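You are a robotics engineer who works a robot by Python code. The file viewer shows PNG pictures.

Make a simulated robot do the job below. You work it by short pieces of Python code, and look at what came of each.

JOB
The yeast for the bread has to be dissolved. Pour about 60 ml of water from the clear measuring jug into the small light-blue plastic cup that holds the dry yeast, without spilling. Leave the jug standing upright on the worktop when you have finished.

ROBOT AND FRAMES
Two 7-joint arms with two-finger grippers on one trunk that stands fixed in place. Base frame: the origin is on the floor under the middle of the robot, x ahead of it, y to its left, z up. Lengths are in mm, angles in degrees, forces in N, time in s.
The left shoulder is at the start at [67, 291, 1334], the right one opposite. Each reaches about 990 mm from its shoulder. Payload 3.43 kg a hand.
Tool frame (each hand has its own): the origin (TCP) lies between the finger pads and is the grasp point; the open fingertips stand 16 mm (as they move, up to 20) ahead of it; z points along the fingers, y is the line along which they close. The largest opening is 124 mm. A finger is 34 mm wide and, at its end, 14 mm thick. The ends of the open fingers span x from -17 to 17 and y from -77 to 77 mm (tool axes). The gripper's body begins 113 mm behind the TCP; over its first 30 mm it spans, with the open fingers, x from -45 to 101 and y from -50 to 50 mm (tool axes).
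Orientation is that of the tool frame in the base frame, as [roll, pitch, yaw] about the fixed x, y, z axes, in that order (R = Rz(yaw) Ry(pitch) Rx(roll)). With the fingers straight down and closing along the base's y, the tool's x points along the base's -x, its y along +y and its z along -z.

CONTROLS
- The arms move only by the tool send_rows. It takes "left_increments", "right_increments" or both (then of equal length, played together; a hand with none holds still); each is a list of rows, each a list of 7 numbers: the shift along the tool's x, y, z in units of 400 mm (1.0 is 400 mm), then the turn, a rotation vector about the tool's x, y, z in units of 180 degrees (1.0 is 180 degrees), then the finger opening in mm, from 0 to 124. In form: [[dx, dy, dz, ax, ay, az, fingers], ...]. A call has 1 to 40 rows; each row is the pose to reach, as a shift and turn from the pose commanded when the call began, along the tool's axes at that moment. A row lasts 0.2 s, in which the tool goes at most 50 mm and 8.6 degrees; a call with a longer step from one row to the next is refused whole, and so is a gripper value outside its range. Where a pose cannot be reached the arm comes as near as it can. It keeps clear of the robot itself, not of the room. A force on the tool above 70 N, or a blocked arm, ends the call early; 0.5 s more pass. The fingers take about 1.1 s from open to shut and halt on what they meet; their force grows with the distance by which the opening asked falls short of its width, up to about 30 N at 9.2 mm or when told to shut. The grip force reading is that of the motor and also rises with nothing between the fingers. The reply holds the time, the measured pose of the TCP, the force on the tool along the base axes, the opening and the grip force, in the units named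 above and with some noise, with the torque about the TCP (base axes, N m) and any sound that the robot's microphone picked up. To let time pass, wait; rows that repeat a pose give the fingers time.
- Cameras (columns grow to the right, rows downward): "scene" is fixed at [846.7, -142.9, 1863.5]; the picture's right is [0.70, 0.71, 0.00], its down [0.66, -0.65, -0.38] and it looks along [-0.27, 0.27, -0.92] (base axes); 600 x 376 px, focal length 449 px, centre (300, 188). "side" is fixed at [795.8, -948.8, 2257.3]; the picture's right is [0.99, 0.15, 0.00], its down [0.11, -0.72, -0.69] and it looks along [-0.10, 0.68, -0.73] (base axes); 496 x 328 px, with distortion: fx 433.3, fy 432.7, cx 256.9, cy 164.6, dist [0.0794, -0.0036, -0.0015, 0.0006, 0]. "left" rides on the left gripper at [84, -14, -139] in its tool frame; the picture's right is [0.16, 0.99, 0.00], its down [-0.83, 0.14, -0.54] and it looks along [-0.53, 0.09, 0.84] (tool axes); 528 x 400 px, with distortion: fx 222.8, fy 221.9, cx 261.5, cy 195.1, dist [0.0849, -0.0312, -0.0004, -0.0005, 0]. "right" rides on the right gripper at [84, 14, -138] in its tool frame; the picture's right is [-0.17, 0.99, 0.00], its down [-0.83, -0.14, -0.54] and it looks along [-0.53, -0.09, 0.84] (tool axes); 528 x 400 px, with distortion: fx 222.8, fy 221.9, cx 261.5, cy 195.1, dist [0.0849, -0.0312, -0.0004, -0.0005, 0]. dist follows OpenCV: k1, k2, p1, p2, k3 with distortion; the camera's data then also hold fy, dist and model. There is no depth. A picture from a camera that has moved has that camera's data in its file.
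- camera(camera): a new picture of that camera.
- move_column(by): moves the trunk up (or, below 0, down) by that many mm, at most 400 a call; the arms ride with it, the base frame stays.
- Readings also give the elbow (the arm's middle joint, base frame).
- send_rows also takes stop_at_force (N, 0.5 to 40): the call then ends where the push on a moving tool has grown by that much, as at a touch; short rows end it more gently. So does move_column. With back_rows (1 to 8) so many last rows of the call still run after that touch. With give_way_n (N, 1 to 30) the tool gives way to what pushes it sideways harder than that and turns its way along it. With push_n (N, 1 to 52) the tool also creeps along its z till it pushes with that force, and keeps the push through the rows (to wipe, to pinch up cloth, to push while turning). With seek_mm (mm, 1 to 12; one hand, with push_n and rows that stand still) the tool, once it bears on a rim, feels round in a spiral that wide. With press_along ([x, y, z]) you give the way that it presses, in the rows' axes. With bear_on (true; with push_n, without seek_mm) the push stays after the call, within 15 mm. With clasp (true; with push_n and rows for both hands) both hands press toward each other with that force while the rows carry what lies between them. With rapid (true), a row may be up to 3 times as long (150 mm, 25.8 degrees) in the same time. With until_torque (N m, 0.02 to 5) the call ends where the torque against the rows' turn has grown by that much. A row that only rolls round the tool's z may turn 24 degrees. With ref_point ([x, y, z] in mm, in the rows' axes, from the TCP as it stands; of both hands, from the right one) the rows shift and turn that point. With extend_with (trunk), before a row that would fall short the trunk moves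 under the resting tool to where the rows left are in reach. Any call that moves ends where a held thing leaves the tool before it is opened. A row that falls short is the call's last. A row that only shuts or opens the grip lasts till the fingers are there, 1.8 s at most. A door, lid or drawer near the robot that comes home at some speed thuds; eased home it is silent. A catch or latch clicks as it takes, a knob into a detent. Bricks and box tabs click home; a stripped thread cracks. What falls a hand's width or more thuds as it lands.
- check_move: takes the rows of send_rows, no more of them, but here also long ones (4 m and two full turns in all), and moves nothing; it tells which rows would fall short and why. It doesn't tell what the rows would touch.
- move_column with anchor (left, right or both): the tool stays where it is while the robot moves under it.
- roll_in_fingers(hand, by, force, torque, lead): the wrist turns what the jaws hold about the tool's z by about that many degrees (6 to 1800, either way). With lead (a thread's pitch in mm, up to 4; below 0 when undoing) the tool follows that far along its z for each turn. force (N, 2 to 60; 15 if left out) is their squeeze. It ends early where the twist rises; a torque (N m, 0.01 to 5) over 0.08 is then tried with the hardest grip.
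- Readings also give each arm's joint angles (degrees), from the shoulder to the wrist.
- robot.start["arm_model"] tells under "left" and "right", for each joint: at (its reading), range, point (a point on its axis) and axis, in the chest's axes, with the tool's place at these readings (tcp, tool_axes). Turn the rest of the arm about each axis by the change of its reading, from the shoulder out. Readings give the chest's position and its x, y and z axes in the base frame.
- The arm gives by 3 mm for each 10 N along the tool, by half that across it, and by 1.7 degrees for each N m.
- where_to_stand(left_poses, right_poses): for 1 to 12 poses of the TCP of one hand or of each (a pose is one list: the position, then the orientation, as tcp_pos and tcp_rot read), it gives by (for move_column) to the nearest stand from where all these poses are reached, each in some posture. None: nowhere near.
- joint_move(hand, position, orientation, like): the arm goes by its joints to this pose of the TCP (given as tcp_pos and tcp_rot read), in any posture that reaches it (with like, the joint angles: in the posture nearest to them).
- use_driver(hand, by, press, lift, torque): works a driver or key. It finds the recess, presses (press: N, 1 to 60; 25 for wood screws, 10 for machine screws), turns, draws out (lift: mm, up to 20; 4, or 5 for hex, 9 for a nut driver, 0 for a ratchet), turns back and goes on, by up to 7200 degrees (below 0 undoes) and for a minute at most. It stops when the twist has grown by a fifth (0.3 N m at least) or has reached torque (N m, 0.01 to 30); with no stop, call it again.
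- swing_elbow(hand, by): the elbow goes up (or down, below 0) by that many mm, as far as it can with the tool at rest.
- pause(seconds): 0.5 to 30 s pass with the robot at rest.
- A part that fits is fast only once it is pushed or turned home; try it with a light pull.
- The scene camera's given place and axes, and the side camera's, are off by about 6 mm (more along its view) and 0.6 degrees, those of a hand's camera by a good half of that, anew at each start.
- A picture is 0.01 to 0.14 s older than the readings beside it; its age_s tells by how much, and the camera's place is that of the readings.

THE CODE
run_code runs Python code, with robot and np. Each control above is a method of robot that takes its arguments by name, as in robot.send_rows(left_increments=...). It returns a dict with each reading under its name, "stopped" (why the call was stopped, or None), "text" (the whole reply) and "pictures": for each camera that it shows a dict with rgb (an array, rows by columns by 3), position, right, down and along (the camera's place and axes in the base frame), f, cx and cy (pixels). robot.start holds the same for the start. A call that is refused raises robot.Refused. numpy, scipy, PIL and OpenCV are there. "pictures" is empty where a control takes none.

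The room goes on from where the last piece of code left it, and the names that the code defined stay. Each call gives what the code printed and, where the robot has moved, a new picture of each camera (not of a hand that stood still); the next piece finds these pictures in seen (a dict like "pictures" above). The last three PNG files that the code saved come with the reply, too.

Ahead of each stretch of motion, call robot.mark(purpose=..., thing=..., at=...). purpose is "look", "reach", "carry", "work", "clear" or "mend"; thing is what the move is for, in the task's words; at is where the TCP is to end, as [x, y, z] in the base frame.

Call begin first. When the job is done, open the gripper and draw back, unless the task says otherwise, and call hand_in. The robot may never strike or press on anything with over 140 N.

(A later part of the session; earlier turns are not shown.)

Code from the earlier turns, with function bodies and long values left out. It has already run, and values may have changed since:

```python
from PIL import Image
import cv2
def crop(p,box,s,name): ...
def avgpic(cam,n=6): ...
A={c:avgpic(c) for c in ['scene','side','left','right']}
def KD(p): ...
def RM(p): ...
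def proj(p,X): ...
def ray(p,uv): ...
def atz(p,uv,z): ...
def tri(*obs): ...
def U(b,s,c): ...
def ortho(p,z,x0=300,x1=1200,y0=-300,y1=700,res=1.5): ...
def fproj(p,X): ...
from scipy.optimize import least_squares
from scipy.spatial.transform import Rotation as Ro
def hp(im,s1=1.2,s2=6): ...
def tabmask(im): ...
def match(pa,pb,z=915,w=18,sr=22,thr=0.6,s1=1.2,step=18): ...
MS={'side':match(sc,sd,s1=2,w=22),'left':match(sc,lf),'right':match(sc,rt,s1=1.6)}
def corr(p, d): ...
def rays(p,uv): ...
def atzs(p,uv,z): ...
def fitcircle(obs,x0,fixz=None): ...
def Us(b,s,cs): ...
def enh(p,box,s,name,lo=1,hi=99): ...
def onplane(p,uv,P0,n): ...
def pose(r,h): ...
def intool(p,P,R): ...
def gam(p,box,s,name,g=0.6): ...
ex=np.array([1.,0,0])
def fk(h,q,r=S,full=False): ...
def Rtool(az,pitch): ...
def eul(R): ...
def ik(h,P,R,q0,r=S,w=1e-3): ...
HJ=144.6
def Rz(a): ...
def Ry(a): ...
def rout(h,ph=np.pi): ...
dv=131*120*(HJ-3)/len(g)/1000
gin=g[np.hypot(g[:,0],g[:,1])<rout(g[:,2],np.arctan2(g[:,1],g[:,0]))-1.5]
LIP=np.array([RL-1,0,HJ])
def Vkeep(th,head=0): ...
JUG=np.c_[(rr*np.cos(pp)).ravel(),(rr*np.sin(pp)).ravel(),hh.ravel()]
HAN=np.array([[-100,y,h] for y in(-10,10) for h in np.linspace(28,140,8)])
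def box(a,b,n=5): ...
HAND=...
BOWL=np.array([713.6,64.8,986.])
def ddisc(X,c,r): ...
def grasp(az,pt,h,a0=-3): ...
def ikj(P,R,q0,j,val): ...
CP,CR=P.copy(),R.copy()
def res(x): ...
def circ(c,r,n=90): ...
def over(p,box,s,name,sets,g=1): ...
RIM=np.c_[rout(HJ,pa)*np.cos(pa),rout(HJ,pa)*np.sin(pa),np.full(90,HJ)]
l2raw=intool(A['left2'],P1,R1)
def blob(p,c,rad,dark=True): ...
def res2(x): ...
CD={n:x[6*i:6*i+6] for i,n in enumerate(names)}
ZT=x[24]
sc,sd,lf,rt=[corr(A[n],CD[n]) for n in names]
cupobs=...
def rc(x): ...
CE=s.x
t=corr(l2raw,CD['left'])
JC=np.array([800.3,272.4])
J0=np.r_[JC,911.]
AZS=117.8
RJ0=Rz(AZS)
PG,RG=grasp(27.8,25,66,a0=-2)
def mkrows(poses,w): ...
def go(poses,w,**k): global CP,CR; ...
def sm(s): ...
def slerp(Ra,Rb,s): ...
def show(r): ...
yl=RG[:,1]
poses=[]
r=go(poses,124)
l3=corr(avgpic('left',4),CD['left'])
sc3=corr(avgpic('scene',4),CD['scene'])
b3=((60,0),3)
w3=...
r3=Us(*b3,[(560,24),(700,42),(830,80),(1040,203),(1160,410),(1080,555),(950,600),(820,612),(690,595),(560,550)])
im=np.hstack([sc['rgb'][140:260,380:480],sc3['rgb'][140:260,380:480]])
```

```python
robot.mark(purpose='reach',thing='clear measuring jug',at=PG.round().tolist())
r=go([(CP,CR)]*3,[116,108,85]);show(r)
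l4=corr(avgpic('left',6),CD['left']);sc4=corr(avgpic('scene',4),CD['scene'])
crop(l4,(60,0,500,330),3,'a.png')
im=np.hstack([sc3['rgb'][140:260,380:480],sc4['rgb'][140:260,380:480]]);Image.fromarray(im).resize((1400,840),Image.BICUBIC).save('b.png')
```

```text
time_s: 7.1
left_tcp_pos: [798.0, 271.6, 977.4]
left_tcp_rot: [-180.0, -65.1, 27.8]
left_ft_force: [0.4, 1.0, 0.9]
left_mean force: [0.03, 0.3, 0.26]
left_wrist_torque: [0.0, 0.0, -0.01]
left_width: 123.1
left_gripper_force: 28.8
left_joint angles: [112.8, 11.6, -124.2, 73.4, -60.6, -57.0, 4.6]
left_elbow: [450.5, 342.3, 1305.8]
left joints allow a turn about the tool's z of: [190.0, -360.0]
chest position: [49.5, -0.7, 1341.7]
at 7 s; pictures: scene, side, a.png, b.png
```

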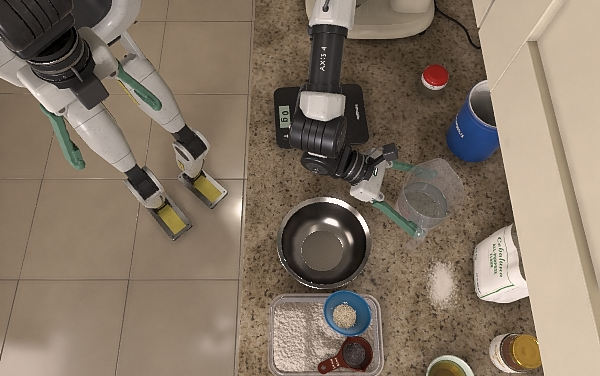

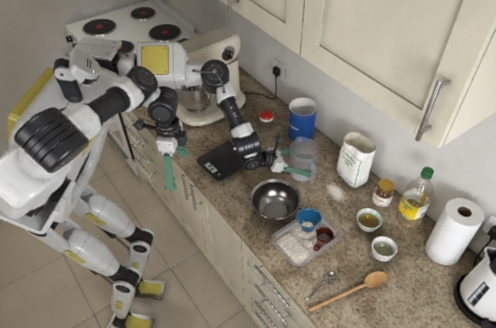

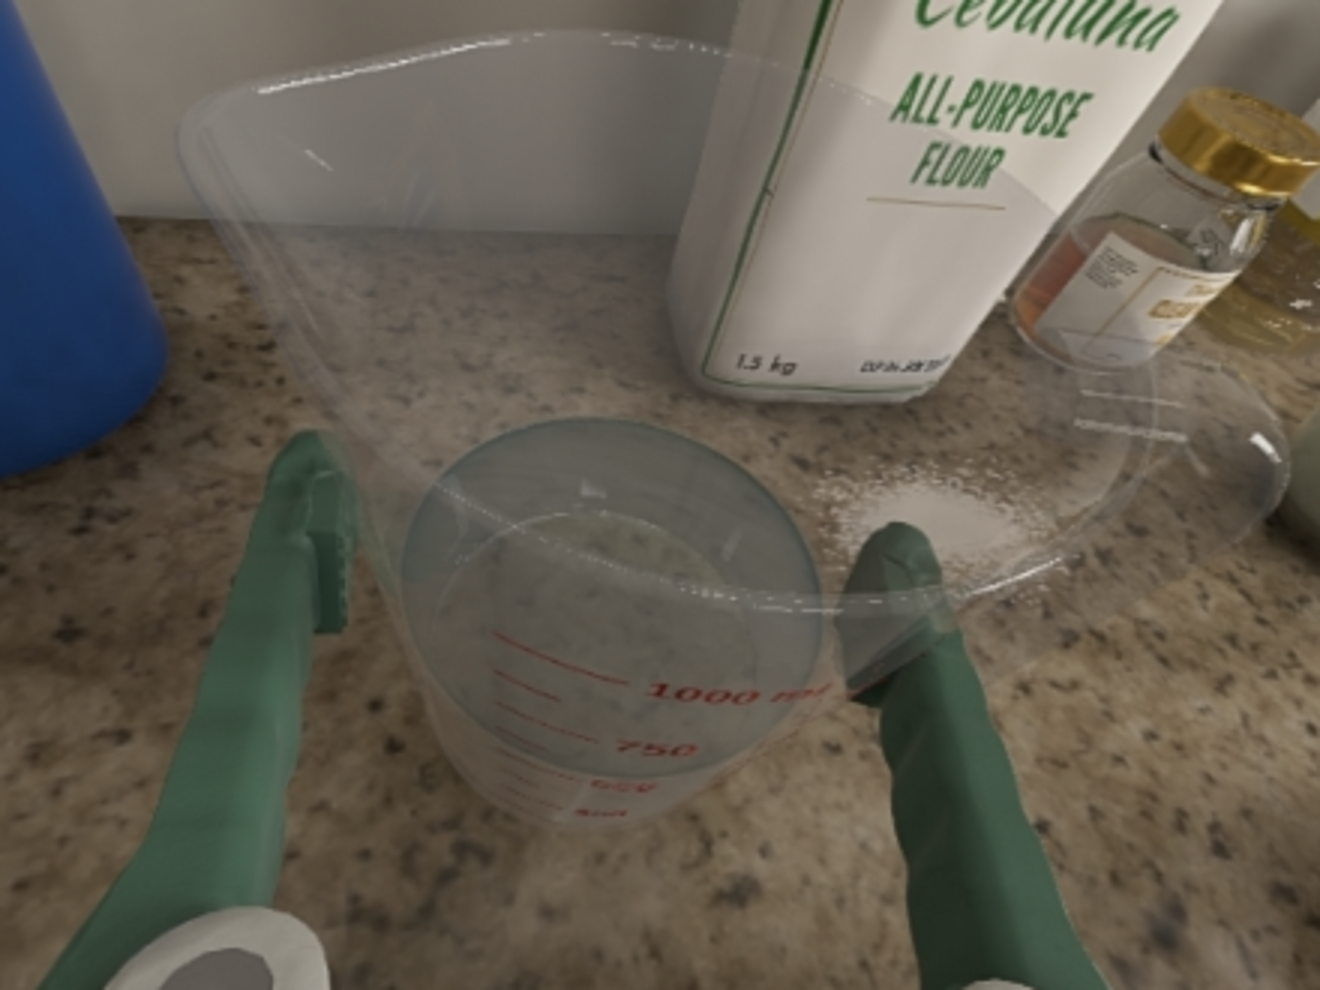

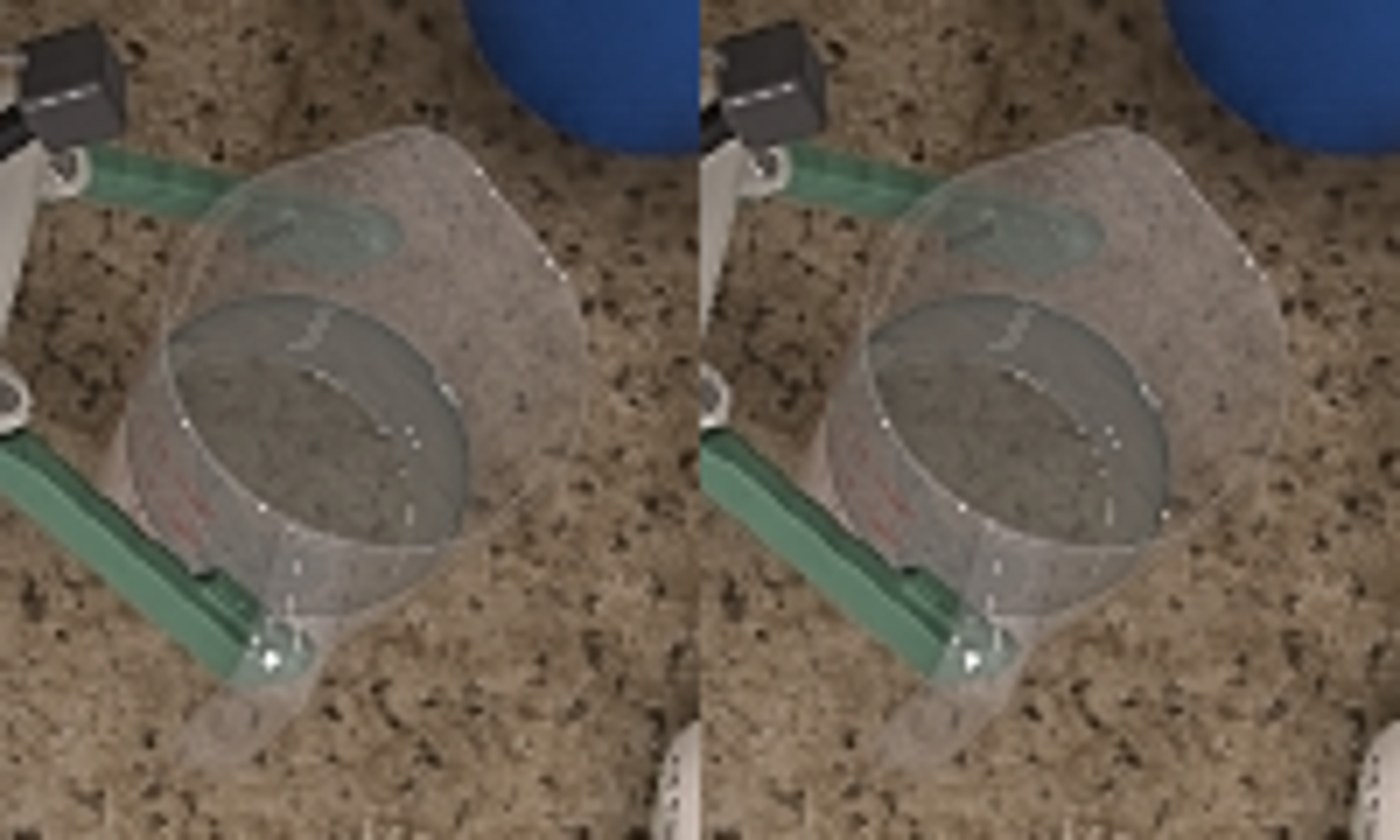

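```python
P4,R4=pose(r,'left')
robot.mark(purpose='carry',thing='clear measuring jug',at=[835,-115,1030])
r=go([(PG+[0,0,h],RG) for h in (1.5,5,10,14,15)],85);show(r)
l5=corr(avgpic('left',6),CD['left']);sc5=corr(avgpic('scene',4),CD['scene'])
crop(l5,(60,0,500,330),3,'a.png')
def redmap(p):
    f=p['rgb'].astype(np.float32);return (f[...,0]-f[...,1])/(f.sum(2)+1)
def slip(pa,pb):
    out=[]
    for (u0,v0,u1,v1) in [(272,224,320,240),(262,243,296,256)]:
        m=cv2.matchTemplate(redmap(pb)[v0-15:v1+15,u0-15:u1+15],redmap(pa)[v0:v1,u0:u1],cv2.TM_CCOEFF_NORMED)
        m=cv2.resize(m,None,fx=10,fy=10,interpolation=cv2.INTER_CUBIC);i,j=np.unravel_index(m.argmax(),m.shape);out.append([(j+.5)/10-15.5,(i+.5)/10-15.5,m.max()])
    return np.array(out)
print(slip(l4,l5))
```

```text
time_s: 8.4
left_tcp_pos: [799.1, 270.9, 991.0]
left_tcp_rot: [-179.9, -64.8, 27.7]
left_ft_force: [-0.5, -1.8, -5.7]
left_wrist_torque: [0.01, 0.02, 0.02]
left_width: 123.1
left_gripper_force: 28.4
left_joint angles: [114.0, 12.2, -122.8, 74.8, -62.8, -56.8, 5.1]
left_elbow: [449.1, 345.4, 1316.1]
left joints allow a turn about the tool's z of: [190.0, -360.0]
chest position: [49.4, -0.7, 1340.6]
[[-0.05  0.05  0.99]
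 [-0.05  0.05  0.99]]
at 8 s; pictures: scene, left, side, a.png
```

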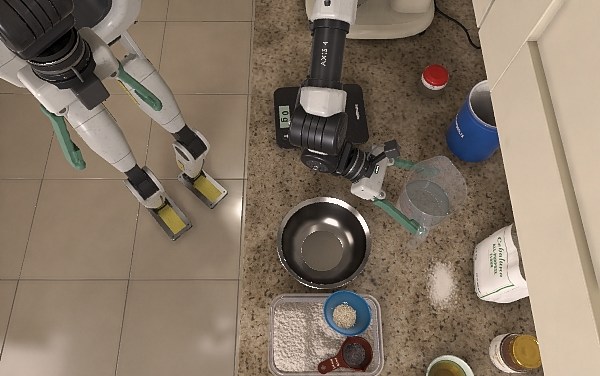

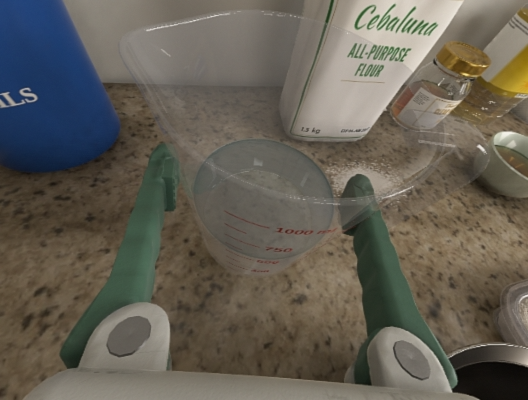

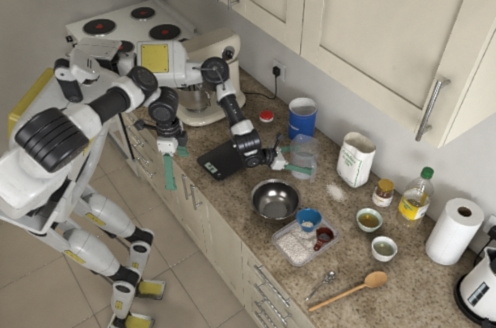

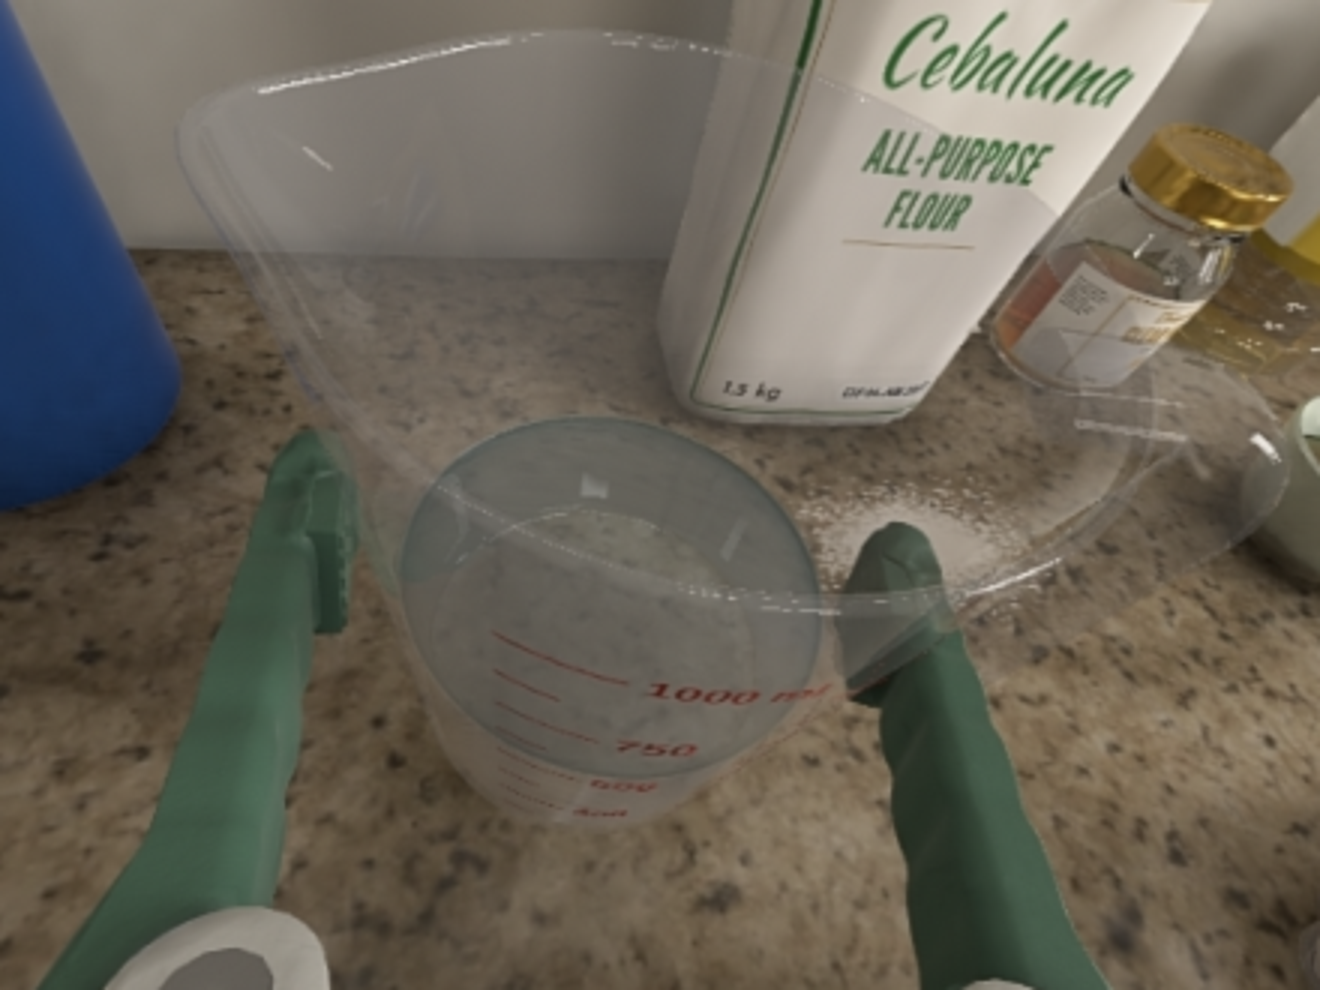

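```python
SP,e=tri((sc4,U((380,140),7,(428,127))),(l4,U(*b3,(180,128))));print('spout',SP,e)
JG=np.array([804.0,271.6,911.]);d=SP-JG;AZG=np.degrees(np.arctan2(d[1],d[0]));print(d,AZG,np.hypot(*d[:2]))
hk=atz(sc4,U((380,140),7,(296,665)),1038)-JG;print('handle az',np.degrees(np.arctan2(-hk[1],-hk[0])))
RJG=Rz(AZG);Pj=RJG.T@(PG-JG);Rj=RJG.T@RG
CUP=np.array([841.6,-6.3,984.])
PH=88.
def lipz(th): return 957-(Ry(th)@(np.array([48.6,0,0])-LIP))[2]
def pour(th,z=None,off=-15):
    RJ=Rz(PH)@Ry(th);L=CUP+Rz(PH)@[off,0,0];L[2]=lipz(th) if z is None else z
    return L-RJ@LIP+RJ@Pj,RJ@Rj
def jugof(P,R): RJ=R@Rj.T;return P-RJ@Pj,RJ
def clear(P,R):
    J,RJ=jugof(P,R);G=np.vstack([JUG,HAN])@RJ.T+J;H=HAND@R.T+P
    return np.round([ddisc(G,CUP,47),ddisc(G,BOWL,96),ddisc(H,CUP,47),ddisc(H,BOWL,96),G[:,2].min()])
TH1=43;PE,RE=pour(TH1);print(PE)
def carry(s,Pa,th=TH1,PE=PE):
    u=sm((s-0.02)/0.80);P=Pa+(PE-Pa)*u
    P[2]=Pa[2]+(1085-Pa[2])*sm(s/0.36)+(PE[2]-1085)*sm((s-0.66)/0.34)
    return P,Rz(AZG+(PH-AZG)*sm(s/0.7))@Ry(th*sm((s-0.5)/0.5))@Rj
poses=[carry(s,CP) for s in np.arange(1,33)/32]
q=np.array(r['left_joint angles'])
for P,R in poses:
    q,e=ik('left',P,R,q,r);print(P.round(),clear(P,R),q.round(),round(e,1),fk('left',q,r,True)[2][3].round())
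print(robot.check_move(left_increments=mkrows(poses+[pour(t) for t in (47,51,55,59)],85))['text'])
```

```text
spout [ 771.42  335.33 1054.69] [array([-0. ,  0.4]), array([-2.4, -1.2])]
[-32.58  63.73 143.69] 117.07921011288616 71.57528706771673
handle az 117.24059765370147
[ 832.57 -123.76 1036.8 ]
[799. 271. 994.] [137.  74. 160.  32. 928.] [ 114.   13. -123.   75.  -63.  -57.    5.] 0.0 [ 449.  348. 1316.]
[799. 268. 999.] [134.  71. 158.  32. 933.] [ 115.   13. -123.   76.  -63.  -57.    5.] 0.0 [ 449.  348. 1320.]
[ 799.  262. 1008.] [127.  66. 153.  32. 942.] [ 116.   13. -122.   77.  -63.  -57.    5.] 0.0 [ 449.  348. 1326.]
[ 800.  253. 1018.] [117.  59. 146.  36. 952.] [ 117.   12. -122.   78.  -64.  -56.    4.] 0.0 [ 450.  346. 1332.]
[ 801.  241. 1029.] [105.  52. 138.  43. 963.] [ 118.   12. -121.   79.  -64.  -56.    4.] 0.0 [ 450.  343. 1340.]
[ 802.  227. 1041.] [ 91.  42. 127.  54. 975.] [ 119.   11. -121.   79.  -65.  -55.    3.] 0.0 [ 450.  340. 1347.]
[ 804.  210. 1053.] [ 79.  29. 115.  63. 987.] [ 120.   11. -120.   80.  -65.  -55.    2.] 0.0 [ 451.  334. 1354.]
[ 805.  192. 1064.] [ 68.  20. 104.  68. 998.] [ 121.   10. -119.   80.  -64.  -54.    1.] 0.0 [ 451.  328. 1361.]
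[ 807.  173. 1074.] [  61.   22.   94.   73. 1008.] [ 121.    9. -118.   80.  -64.  -54.   -1.] 0.0 [ 451.  321. 1365.]
[ 809.  152. 1081.] [  60.   29.   86.   77. 1015.] [ 122.    8. -117.   80.  -63.  -53.   -3.] 0.0 [ 452.  314. 1367.]
[ 811.  130. 1084.] [  54.   32.   80.   80. 1018.] [ 121.    6. -116.   79.  -62.  -53.   -6.] 0.0 [ 452.  305. 1366.]
[ 813.  107. 1085.] [  40.   33.   78.   82. 1019.] [ 121.    5. -115.   77.  -60.  -53.   -9.] 0.0 [ 453.  296. 1363.]
[ 815.   84. 1085.] [  35.   33.   78.   84. 1019.] [ 120.    4. -114.   76.  -58.  -53.  -12.] 0.0 [ 453.  287. 1357.]
[ 817.   61. 1085.] [  35.   33.   78.   81. 1019.] [ 119.    3. -112.   74.  -55.  -54.  -16.] 0.0 [ 453.  278. 1351.]
[ 819.   38. 1085.] [  35.   33.   78.   79. 1019.] [ 118.    1. -110.   72.  -53.  -54.  -21.] 0.0 [ 453.  268. 1344.]
[ 821.   15. 1085.] [  35.   33.   78.   78. 1019.] [ 116.   -0. -108.   70.  -50.  -54.  -25.] 0.0 [ 453.  259. 1335.]
[ 822.   -6. 1085.] [  35.   33.   82.   78. 1019.] [ 115.   -1. -106.   68.  -47.  -54.  -30.] 0.0 [ 452.  251. 1326.]
[ 824.  -27. 1085.] [  34.   33.   76.   77. 1018.] [ 114.   -3. -105.   66.  -44.  -54.  -33.] 0.0 [ 451.  242. 1320.]
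[ 826.  -47. 1085.] [  32.   38.   73.   78. 1016.] [ 113.   -4. -105.   64.  -41.  -53.  -35.] 0.0 [ 449.  234. 1316.]
[ 827.  -65. 1085.] [  30.   49.   70.   79. 1014.] [ 112.   -5. -104.   63.  -38.  -52.  -36.] 0.0 [ 448.  228. 1312.]
[ 829.  -81. 1085.] [  28.   62.   66.   82. 1012.] [ 112.   -6. -104.   61.  -35.  -50.  -36.] 0.0 [ 447.  222. 1308.]
[ 830.  -95. 1084.] [  28.   76.   61.   83. 1009.] [ 111.   -6. -104.   60.  -32.  -49.  -35.] 0.0 [ 446.  217. 1304.]
[ 831. -106. 1081.] [  36.   88.   53.   83. 1004.] [ 110.   -7. -104.   59.  -29.  -48.  -34.] 0.0 [ 445.  214. 1298.]
[ 832. -115. 1077.] [ 45.  96.  45.  82. 998.] [ 109.   -7. -104.   58.  -25.  -47.  -33.] 0.0 [ 444.  213. 1291.]
[ 832. -121. 1071.] [ 51. 100.  37.  78. 992.] [ 108.   -7. -105.   58.  -22.  -46.  -32.] 0.0 [ 443.  214. 1284.]
[ 833. -124. 1065.] [ 53. 100.  31.  73. 984.] [ 107.   -6. -105.   58.  -18.  -45.  -31.] 0.0 [ 443.  218. 1277.]
[ 833. -124. 1058.] [ 50.  97.  27.  66. 977.] [ 106.   -5. -106.   59.  -14.  -45.  -30.] 0.0 [ 443.  224. 1270.]
[ 833. -124. 1052.] [ 47.  93.  27.  60. 971.] [ 105.   -5. -107.   59.  -11.  -44.  -29.] 0.0 [ 442.  228. 1263.]
[ 833. -124. 1046.] [ 43.  88.  25.  54. 965.] [ 104.   -4. -108.   59.   -8.  -43.  -29.] 0.0 [ 442.  231. 1257.]
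[ 833. -124. 1041.] [ 40.  84.  20.  50. 961.] [ 104.   -4. -108.   59.   -6.  -43.  -28.] 0.0 [ 441.  233. 1251.]
[ 833. -124. 1038.] [ 37.  81.  18.  47. 958.] [ 103.   -4. -108.   58.   -4.  -42.  -28.] 0.0 [ 440.  234. 1248.]
[ 833. -124. 1037.] [ 36.  80.  17.  46. 957.] [ 103.   -4. -109.   58.   -4.  -42.  -27.] 0.0 [ 440.  235. 1247.]
every row is in reach
at 8 s; pictures: scene, side
```

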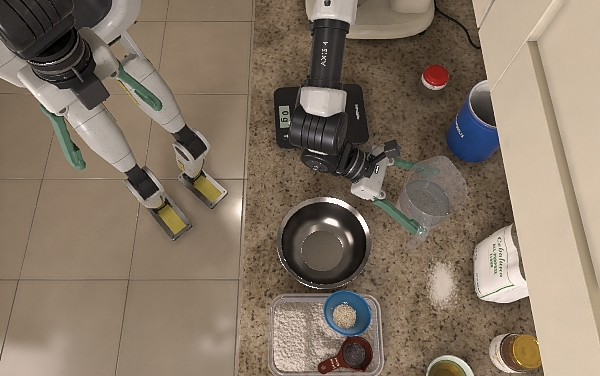

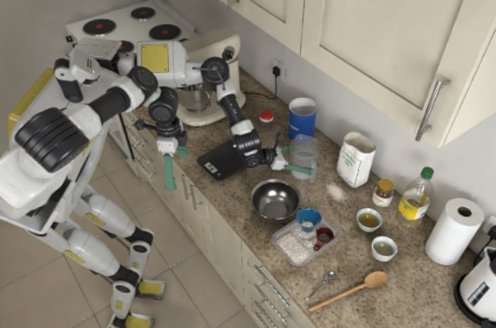

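```python
robot.mark(purpose='carry',thing='clear measuring jug',at=PE.round().tolist())
r=go(poses,85);show(r)
l6=corr(avgpic('left',6),CD['left']);sc6=corr(avgpic('scene',6),CD['scene']);sd6=corr(avgpic('side',4),CD['side'])
print(slip(l4,l6))
def tilt(r):
    J,RJ=jugof(*pose(r,'left'));return np.degrees(np.arctan2(-RJ[2,0],RJ[2,2])),J+RJ@LIP
print(tilt(r));L=tilt(r)[1]
DROP=np.array([[L[0],L[1],z] for z in np.arange(928,L[2],4)])
def cupring(z,k=1): 
    a=np.linspace(0,2*np.pi,72);return np.c_[46.8*k*np.cos(a),41.7*k*np.sin(a),0*a]@Rz(15).T+[CUP[0],CUP[1],z]
over(l6,(0,0,400,330),3,'a.png',[cupring(984),DROP])
over(sc6,(270,260,400,376),8,'b.png',[cupring(984),DROP])
```

```text
time_s: 15.6
left_tcp_pos: [832.2, -123.0, 1037.1]
left_tcp_rot: [115.1, -41.4, 53.7]
left_ft_force: [0.8, -0.5, -6.2]
left_wrist_torque: [0.09, 0.03, 0.0]
left_width: 123.1
left_gripper_force: 28.2
left_joint angles: [103.9, -4.4, -110.9, 58.0, -4.5, -41.8, -24.3]
left_elbow: [439.8, 236.3, 1253.3]
left joints allow a turn about the tool's z of: [60.0, -170.0]
chest position: [50.4, -0.6, 1343.0]
[[ 0.45 -2.65  0.66]
 [ 0.15 -0.95  0.95]]
(np.float64(42.7917348886259), array([ 840.7 ,  -20.58, 1049.17]))
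at 16 s; pictures: scene, left, side, a.png, b.png
```

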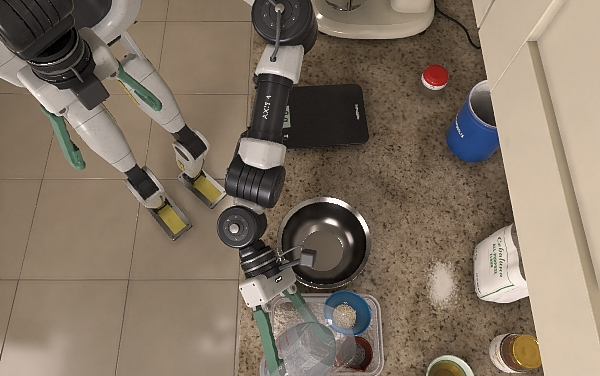

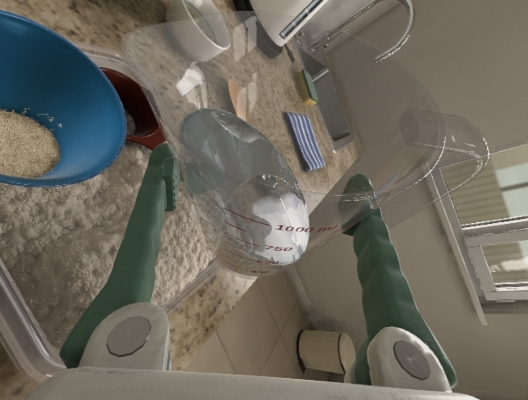

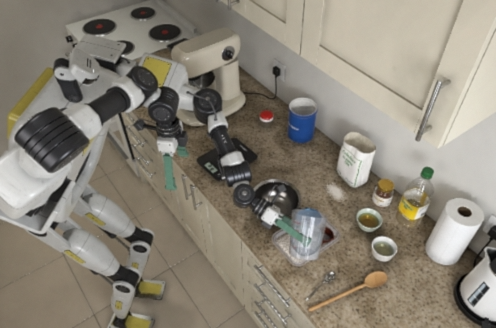

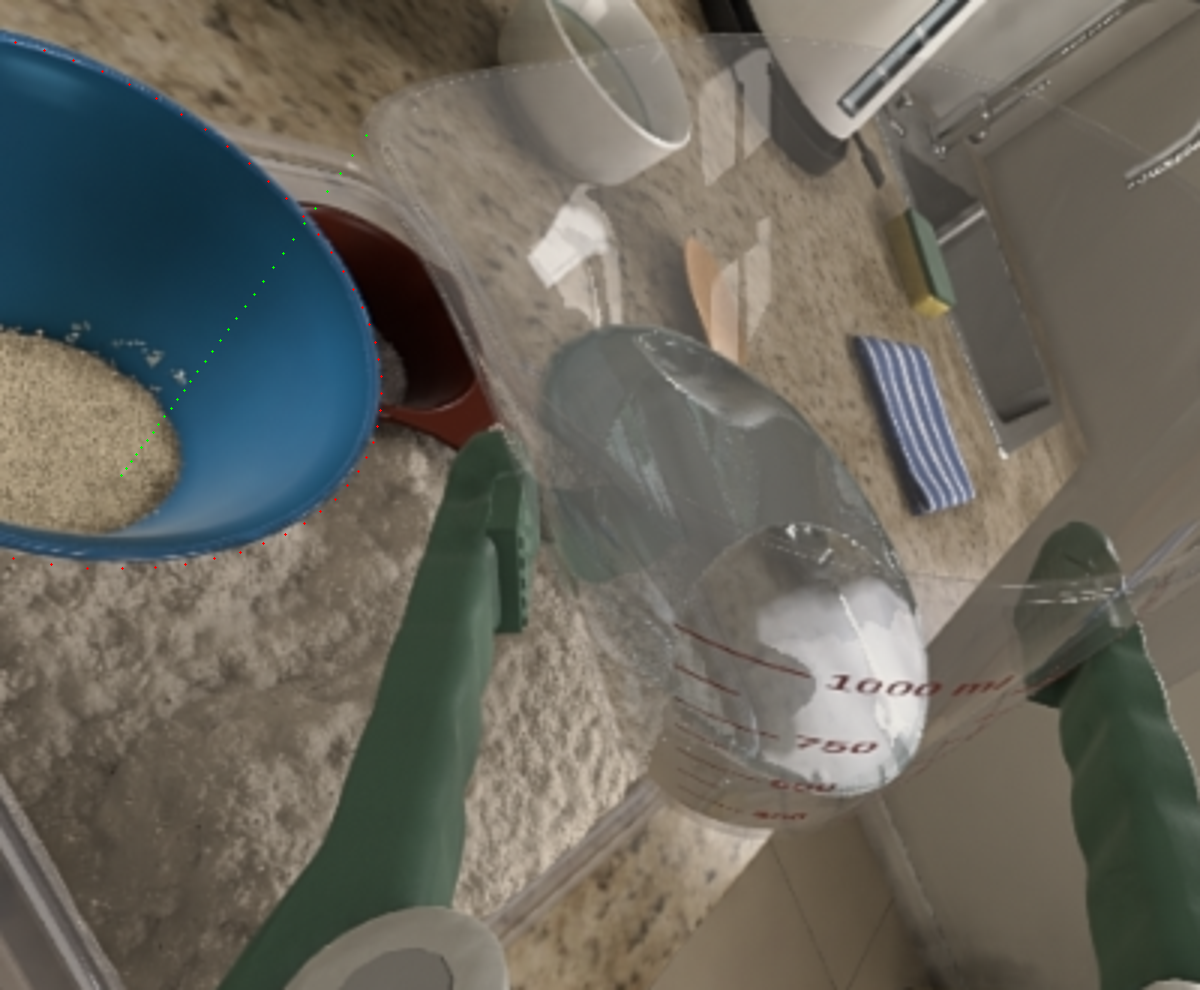

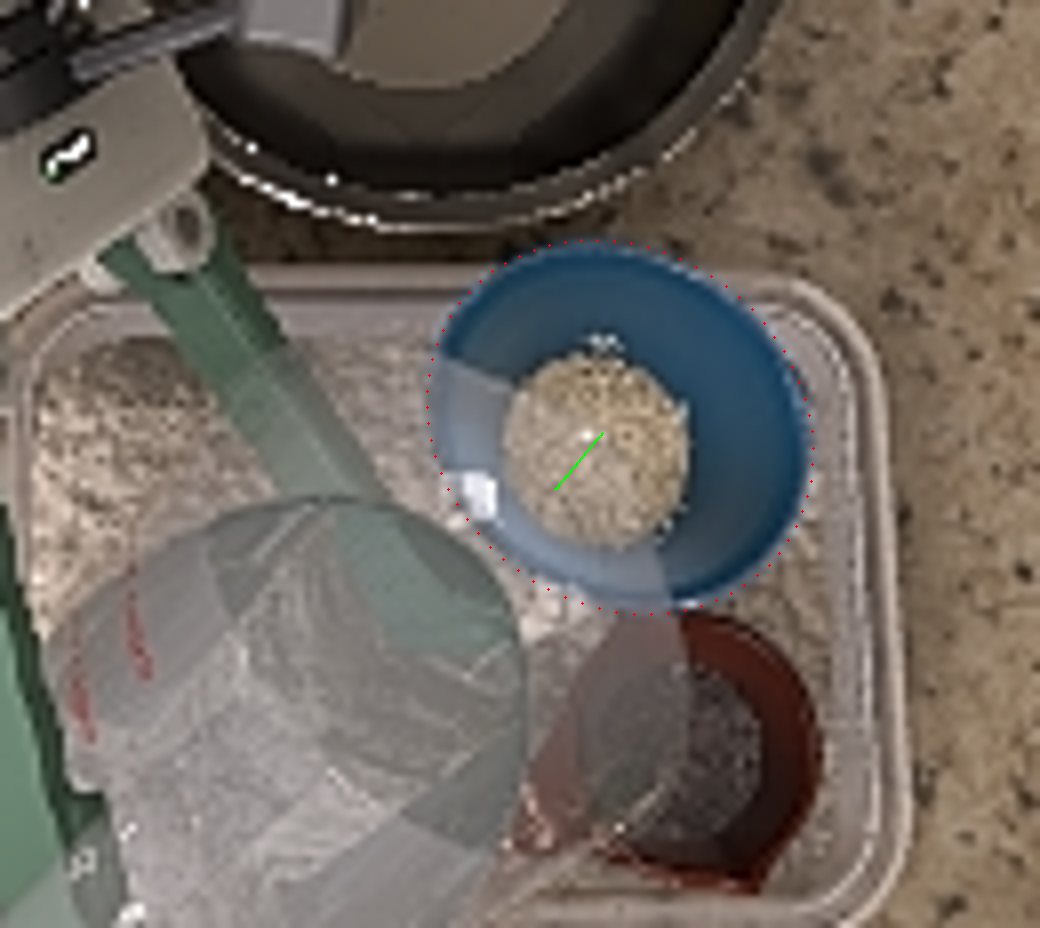

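```python
b6=((0,0),3);bs6=((270,260),8)
yo=[(sc,Us((260,260),7,[(510,390),(590,308),(675,395),(592,480),(535,335),(650,335),(650,455),(533,452)])),(l6,Us(*b6,[(5,330),(60,340),(120,372),(165,415),(180,465),(160,507),(120,530)]))]
print('yeast',fitcircle(yo,[841,-6,928,24]))
cupobs=[cupobs[0],(l6,Us(*b6,[(5,30),(100,62),(200,120),(300,208),(360,295),(381,390),(355,470),(280,530),(200,555),(100,562),(10,548)]))]
s=least_squares(rc,CE);print('rim outer',s.x,s.fun.round(1))
def cupsil(zb,rb): return np.vstack([circ([*CUP[:2],zb],rb,50)])
over(sd,(290,200,330,240),24,'a.png',[cupring(984),cupsil(928,25),cupsil(920,22)])
over(rt,(296,226,340,272),20,'b.png',[cupring(984),cupsil(928,25),cupsil(920,22)])
def waterline(J,RJ,V):
    zs=np.sort((gin[::4]@RJ[2]));lev=zs[int(V/dv/4)]
    out=[]
    for ph in np.linspace(-np.pi,np.pi,120):
        h=np.linspace(0,HJ,300);rr=rout(h,ph)-1.5;X=np.c_[rr*np.cos(ph),rr*np.sin(ph),h];out.append(X[np.abs(X@RJ[2]-lev).argmin()])
    return np.array(out)@RJ.T+J
J,RJ=jugof(*pose(r,'left'))
over(l6,(100,0,460,300),4,'c.png',[RIM@RJ.T+J,waterline(J,RJ,445)])
```

```text
yeast (array([841.54,  -5.74, 927.09,  23.63]), array([ 0.3,  0.3, -0.1,  0.4, -0.6, -0. , -0.5,  0.5, -0. ,  0.6, -0.1, -0.3, -0.4, -0.1, -0.1,  0. ]))
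rim outer [841.46  -6.37 986.35  46.18  41.03  17.31] [ 0.7 -0.2  0.5 -0.6 -0.2 -0.5  0.7  0.9  0.5  0.4 -0.1 -0.2 -0.1 -0.5 -0.6 -0.5 -0.2  0.1 -0.2]
at 16 s; pictures: a.png, b.png, c.png
```

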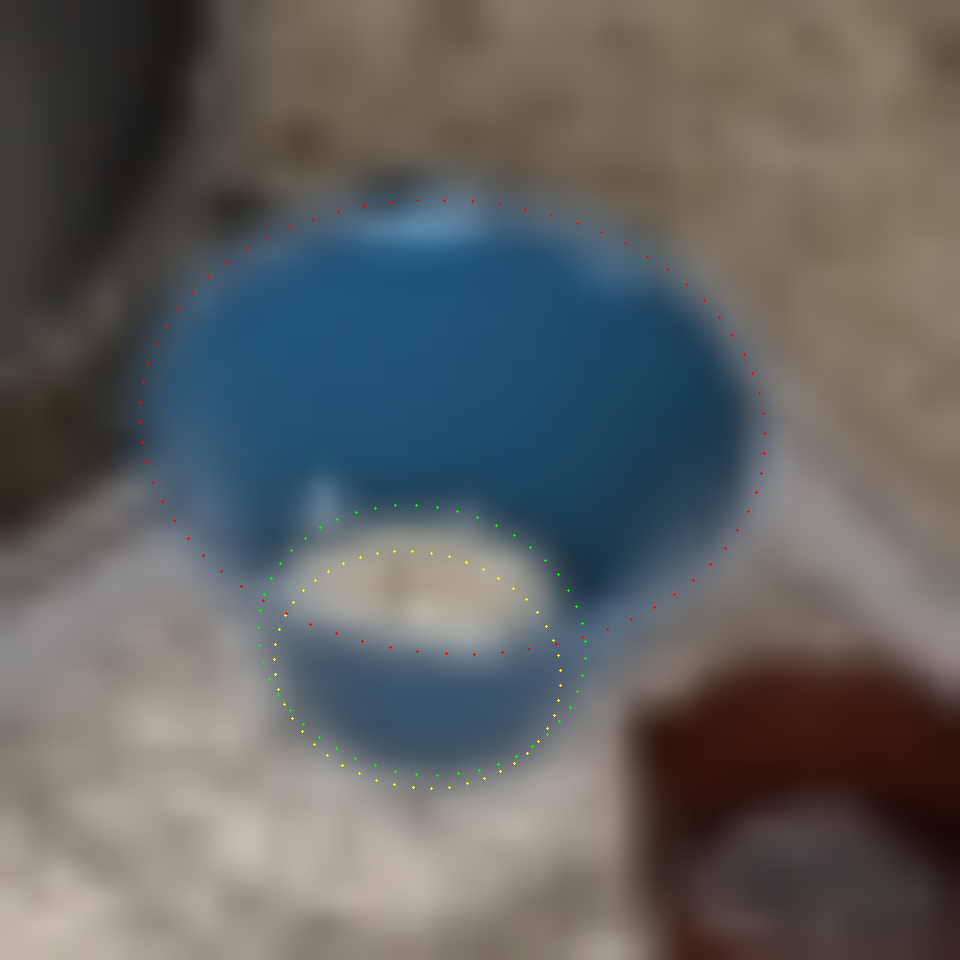

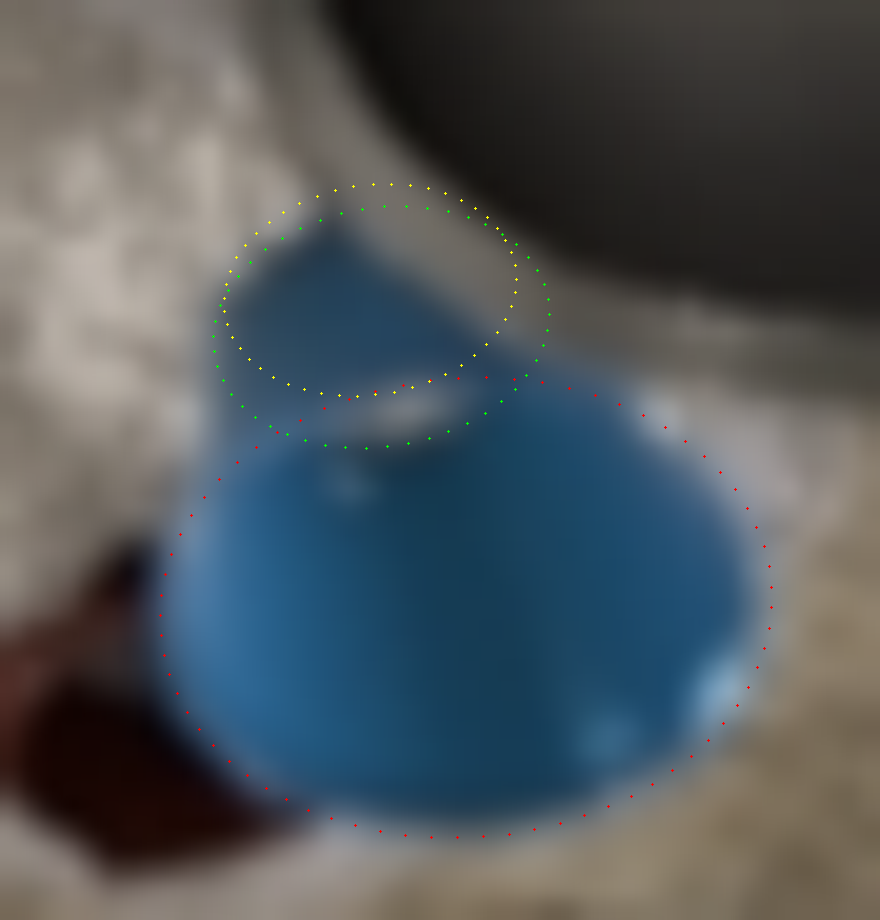

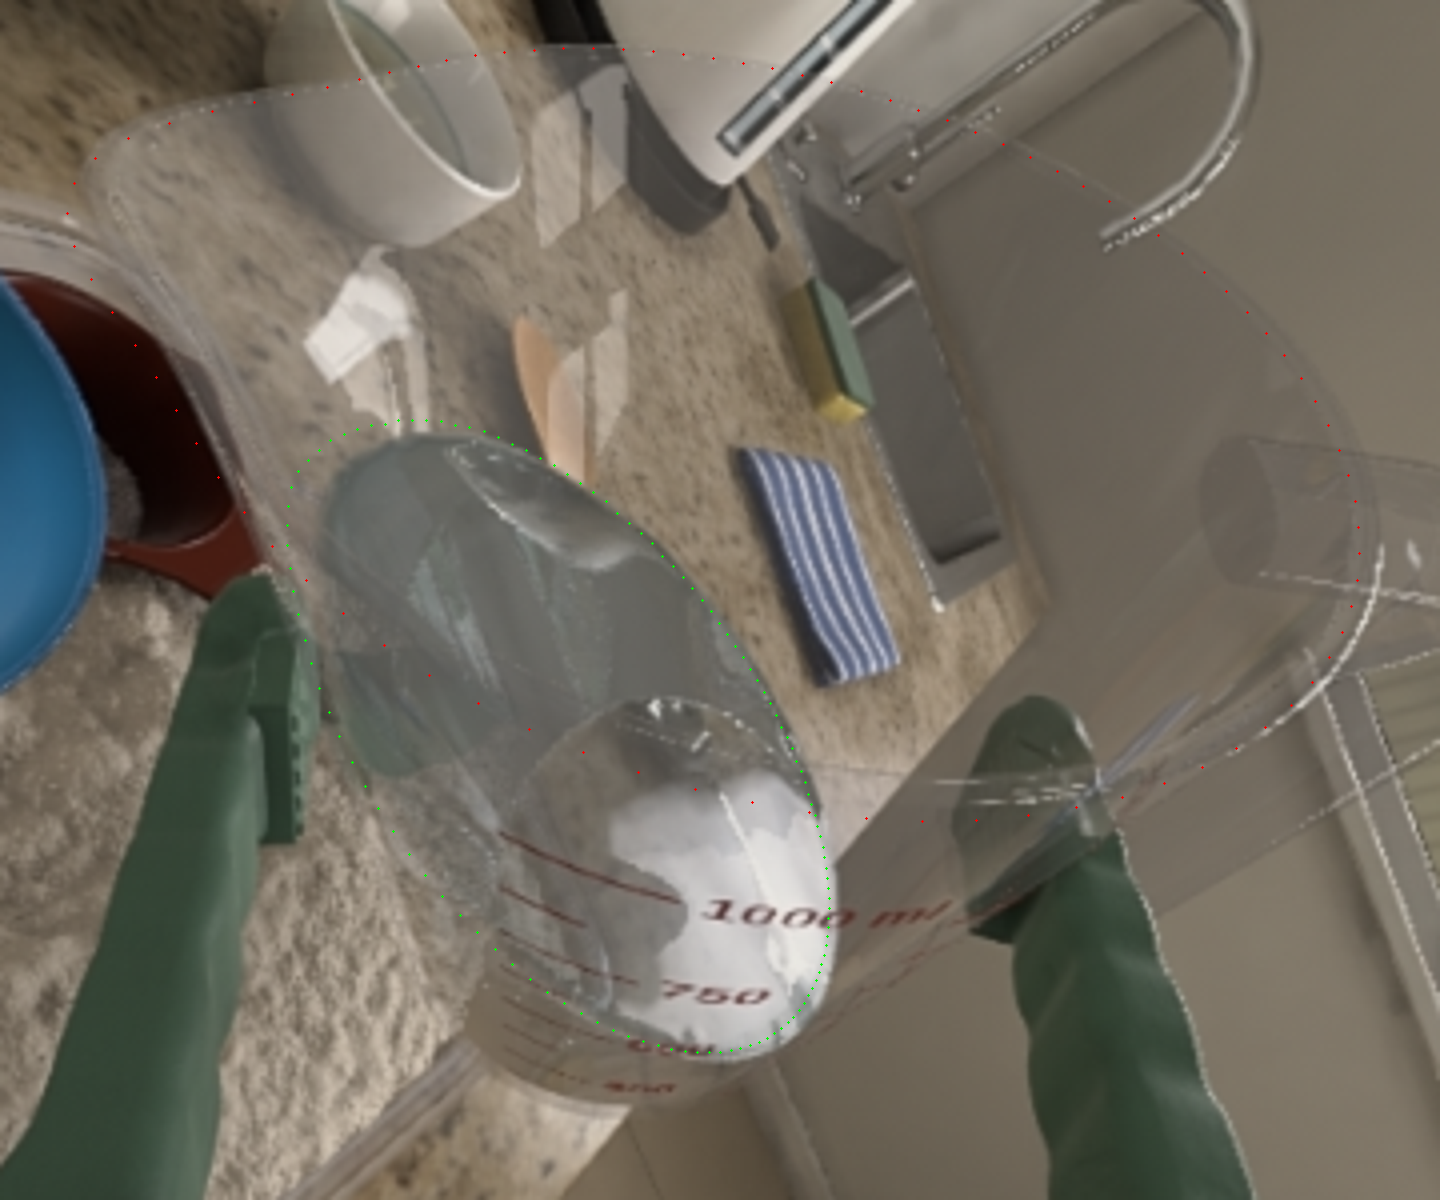

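```python
robot.mark(purpose='work',thing='pour water from the measuring jug into the light-blue cup',at=pour(54)[0].round().tolist())
TH=43.
def tiltto(t,n,ease=True):
    global TH
    ss=np.arange(1,n+1)/n
    r=go([pour(TH+(t-TH)*(sm(s) if ease else s)) for s in ss],85);TH=t;return r
r=tiltto(49,8);print(tilt(r),r['time_s'],list(r['pictures']))
rw0=robot.pause(seconds=3);show(rw0)
l7=corr(avgpic('left',6),CD['left']);sc7=corr(avgpic('scene',6),CD['scene'])
print(slip(l6,l7))
J,RJ=jugof(*pose(rw0,'left'))
over(l7,(0,0,360,300),4,'a.png',[waterline(J,RJ,445)])
crop(sc7,(270,260,400,376),8,'b.png')
```

```text
(np.float64(48.97518722006602), array([ 840.23,  -20.39, 1036.46])) 18.0 []
time_s: 21.3
left_tcp_pos: [831.6, -123.5, 1035.4]
left_tcp_rot: [110.7, -36.4, 56.5]
left_ft_force: [-0.4, -0.4, -5.5]
left_mean force: [0.15, -0.06, -6.0]
left_wrist_torque: [0.06, 0.07, -0.03]
left_width: 123.1
left_gripper_force: 28.1
left_joint angles: [102.4, -3.4, -111.3, 58.3, 1.1, -40.7, -22.8]
left_elbow: [437.3, 236.9, 1244.6]
chest position: [50.3, -0.6, 1343.0]
[[-0.05 -0.45  0.8 ]
 [ 0.15 -0.25  0.97]]
at 21 s; pictures: scene, left, side, a.png, b.png
```

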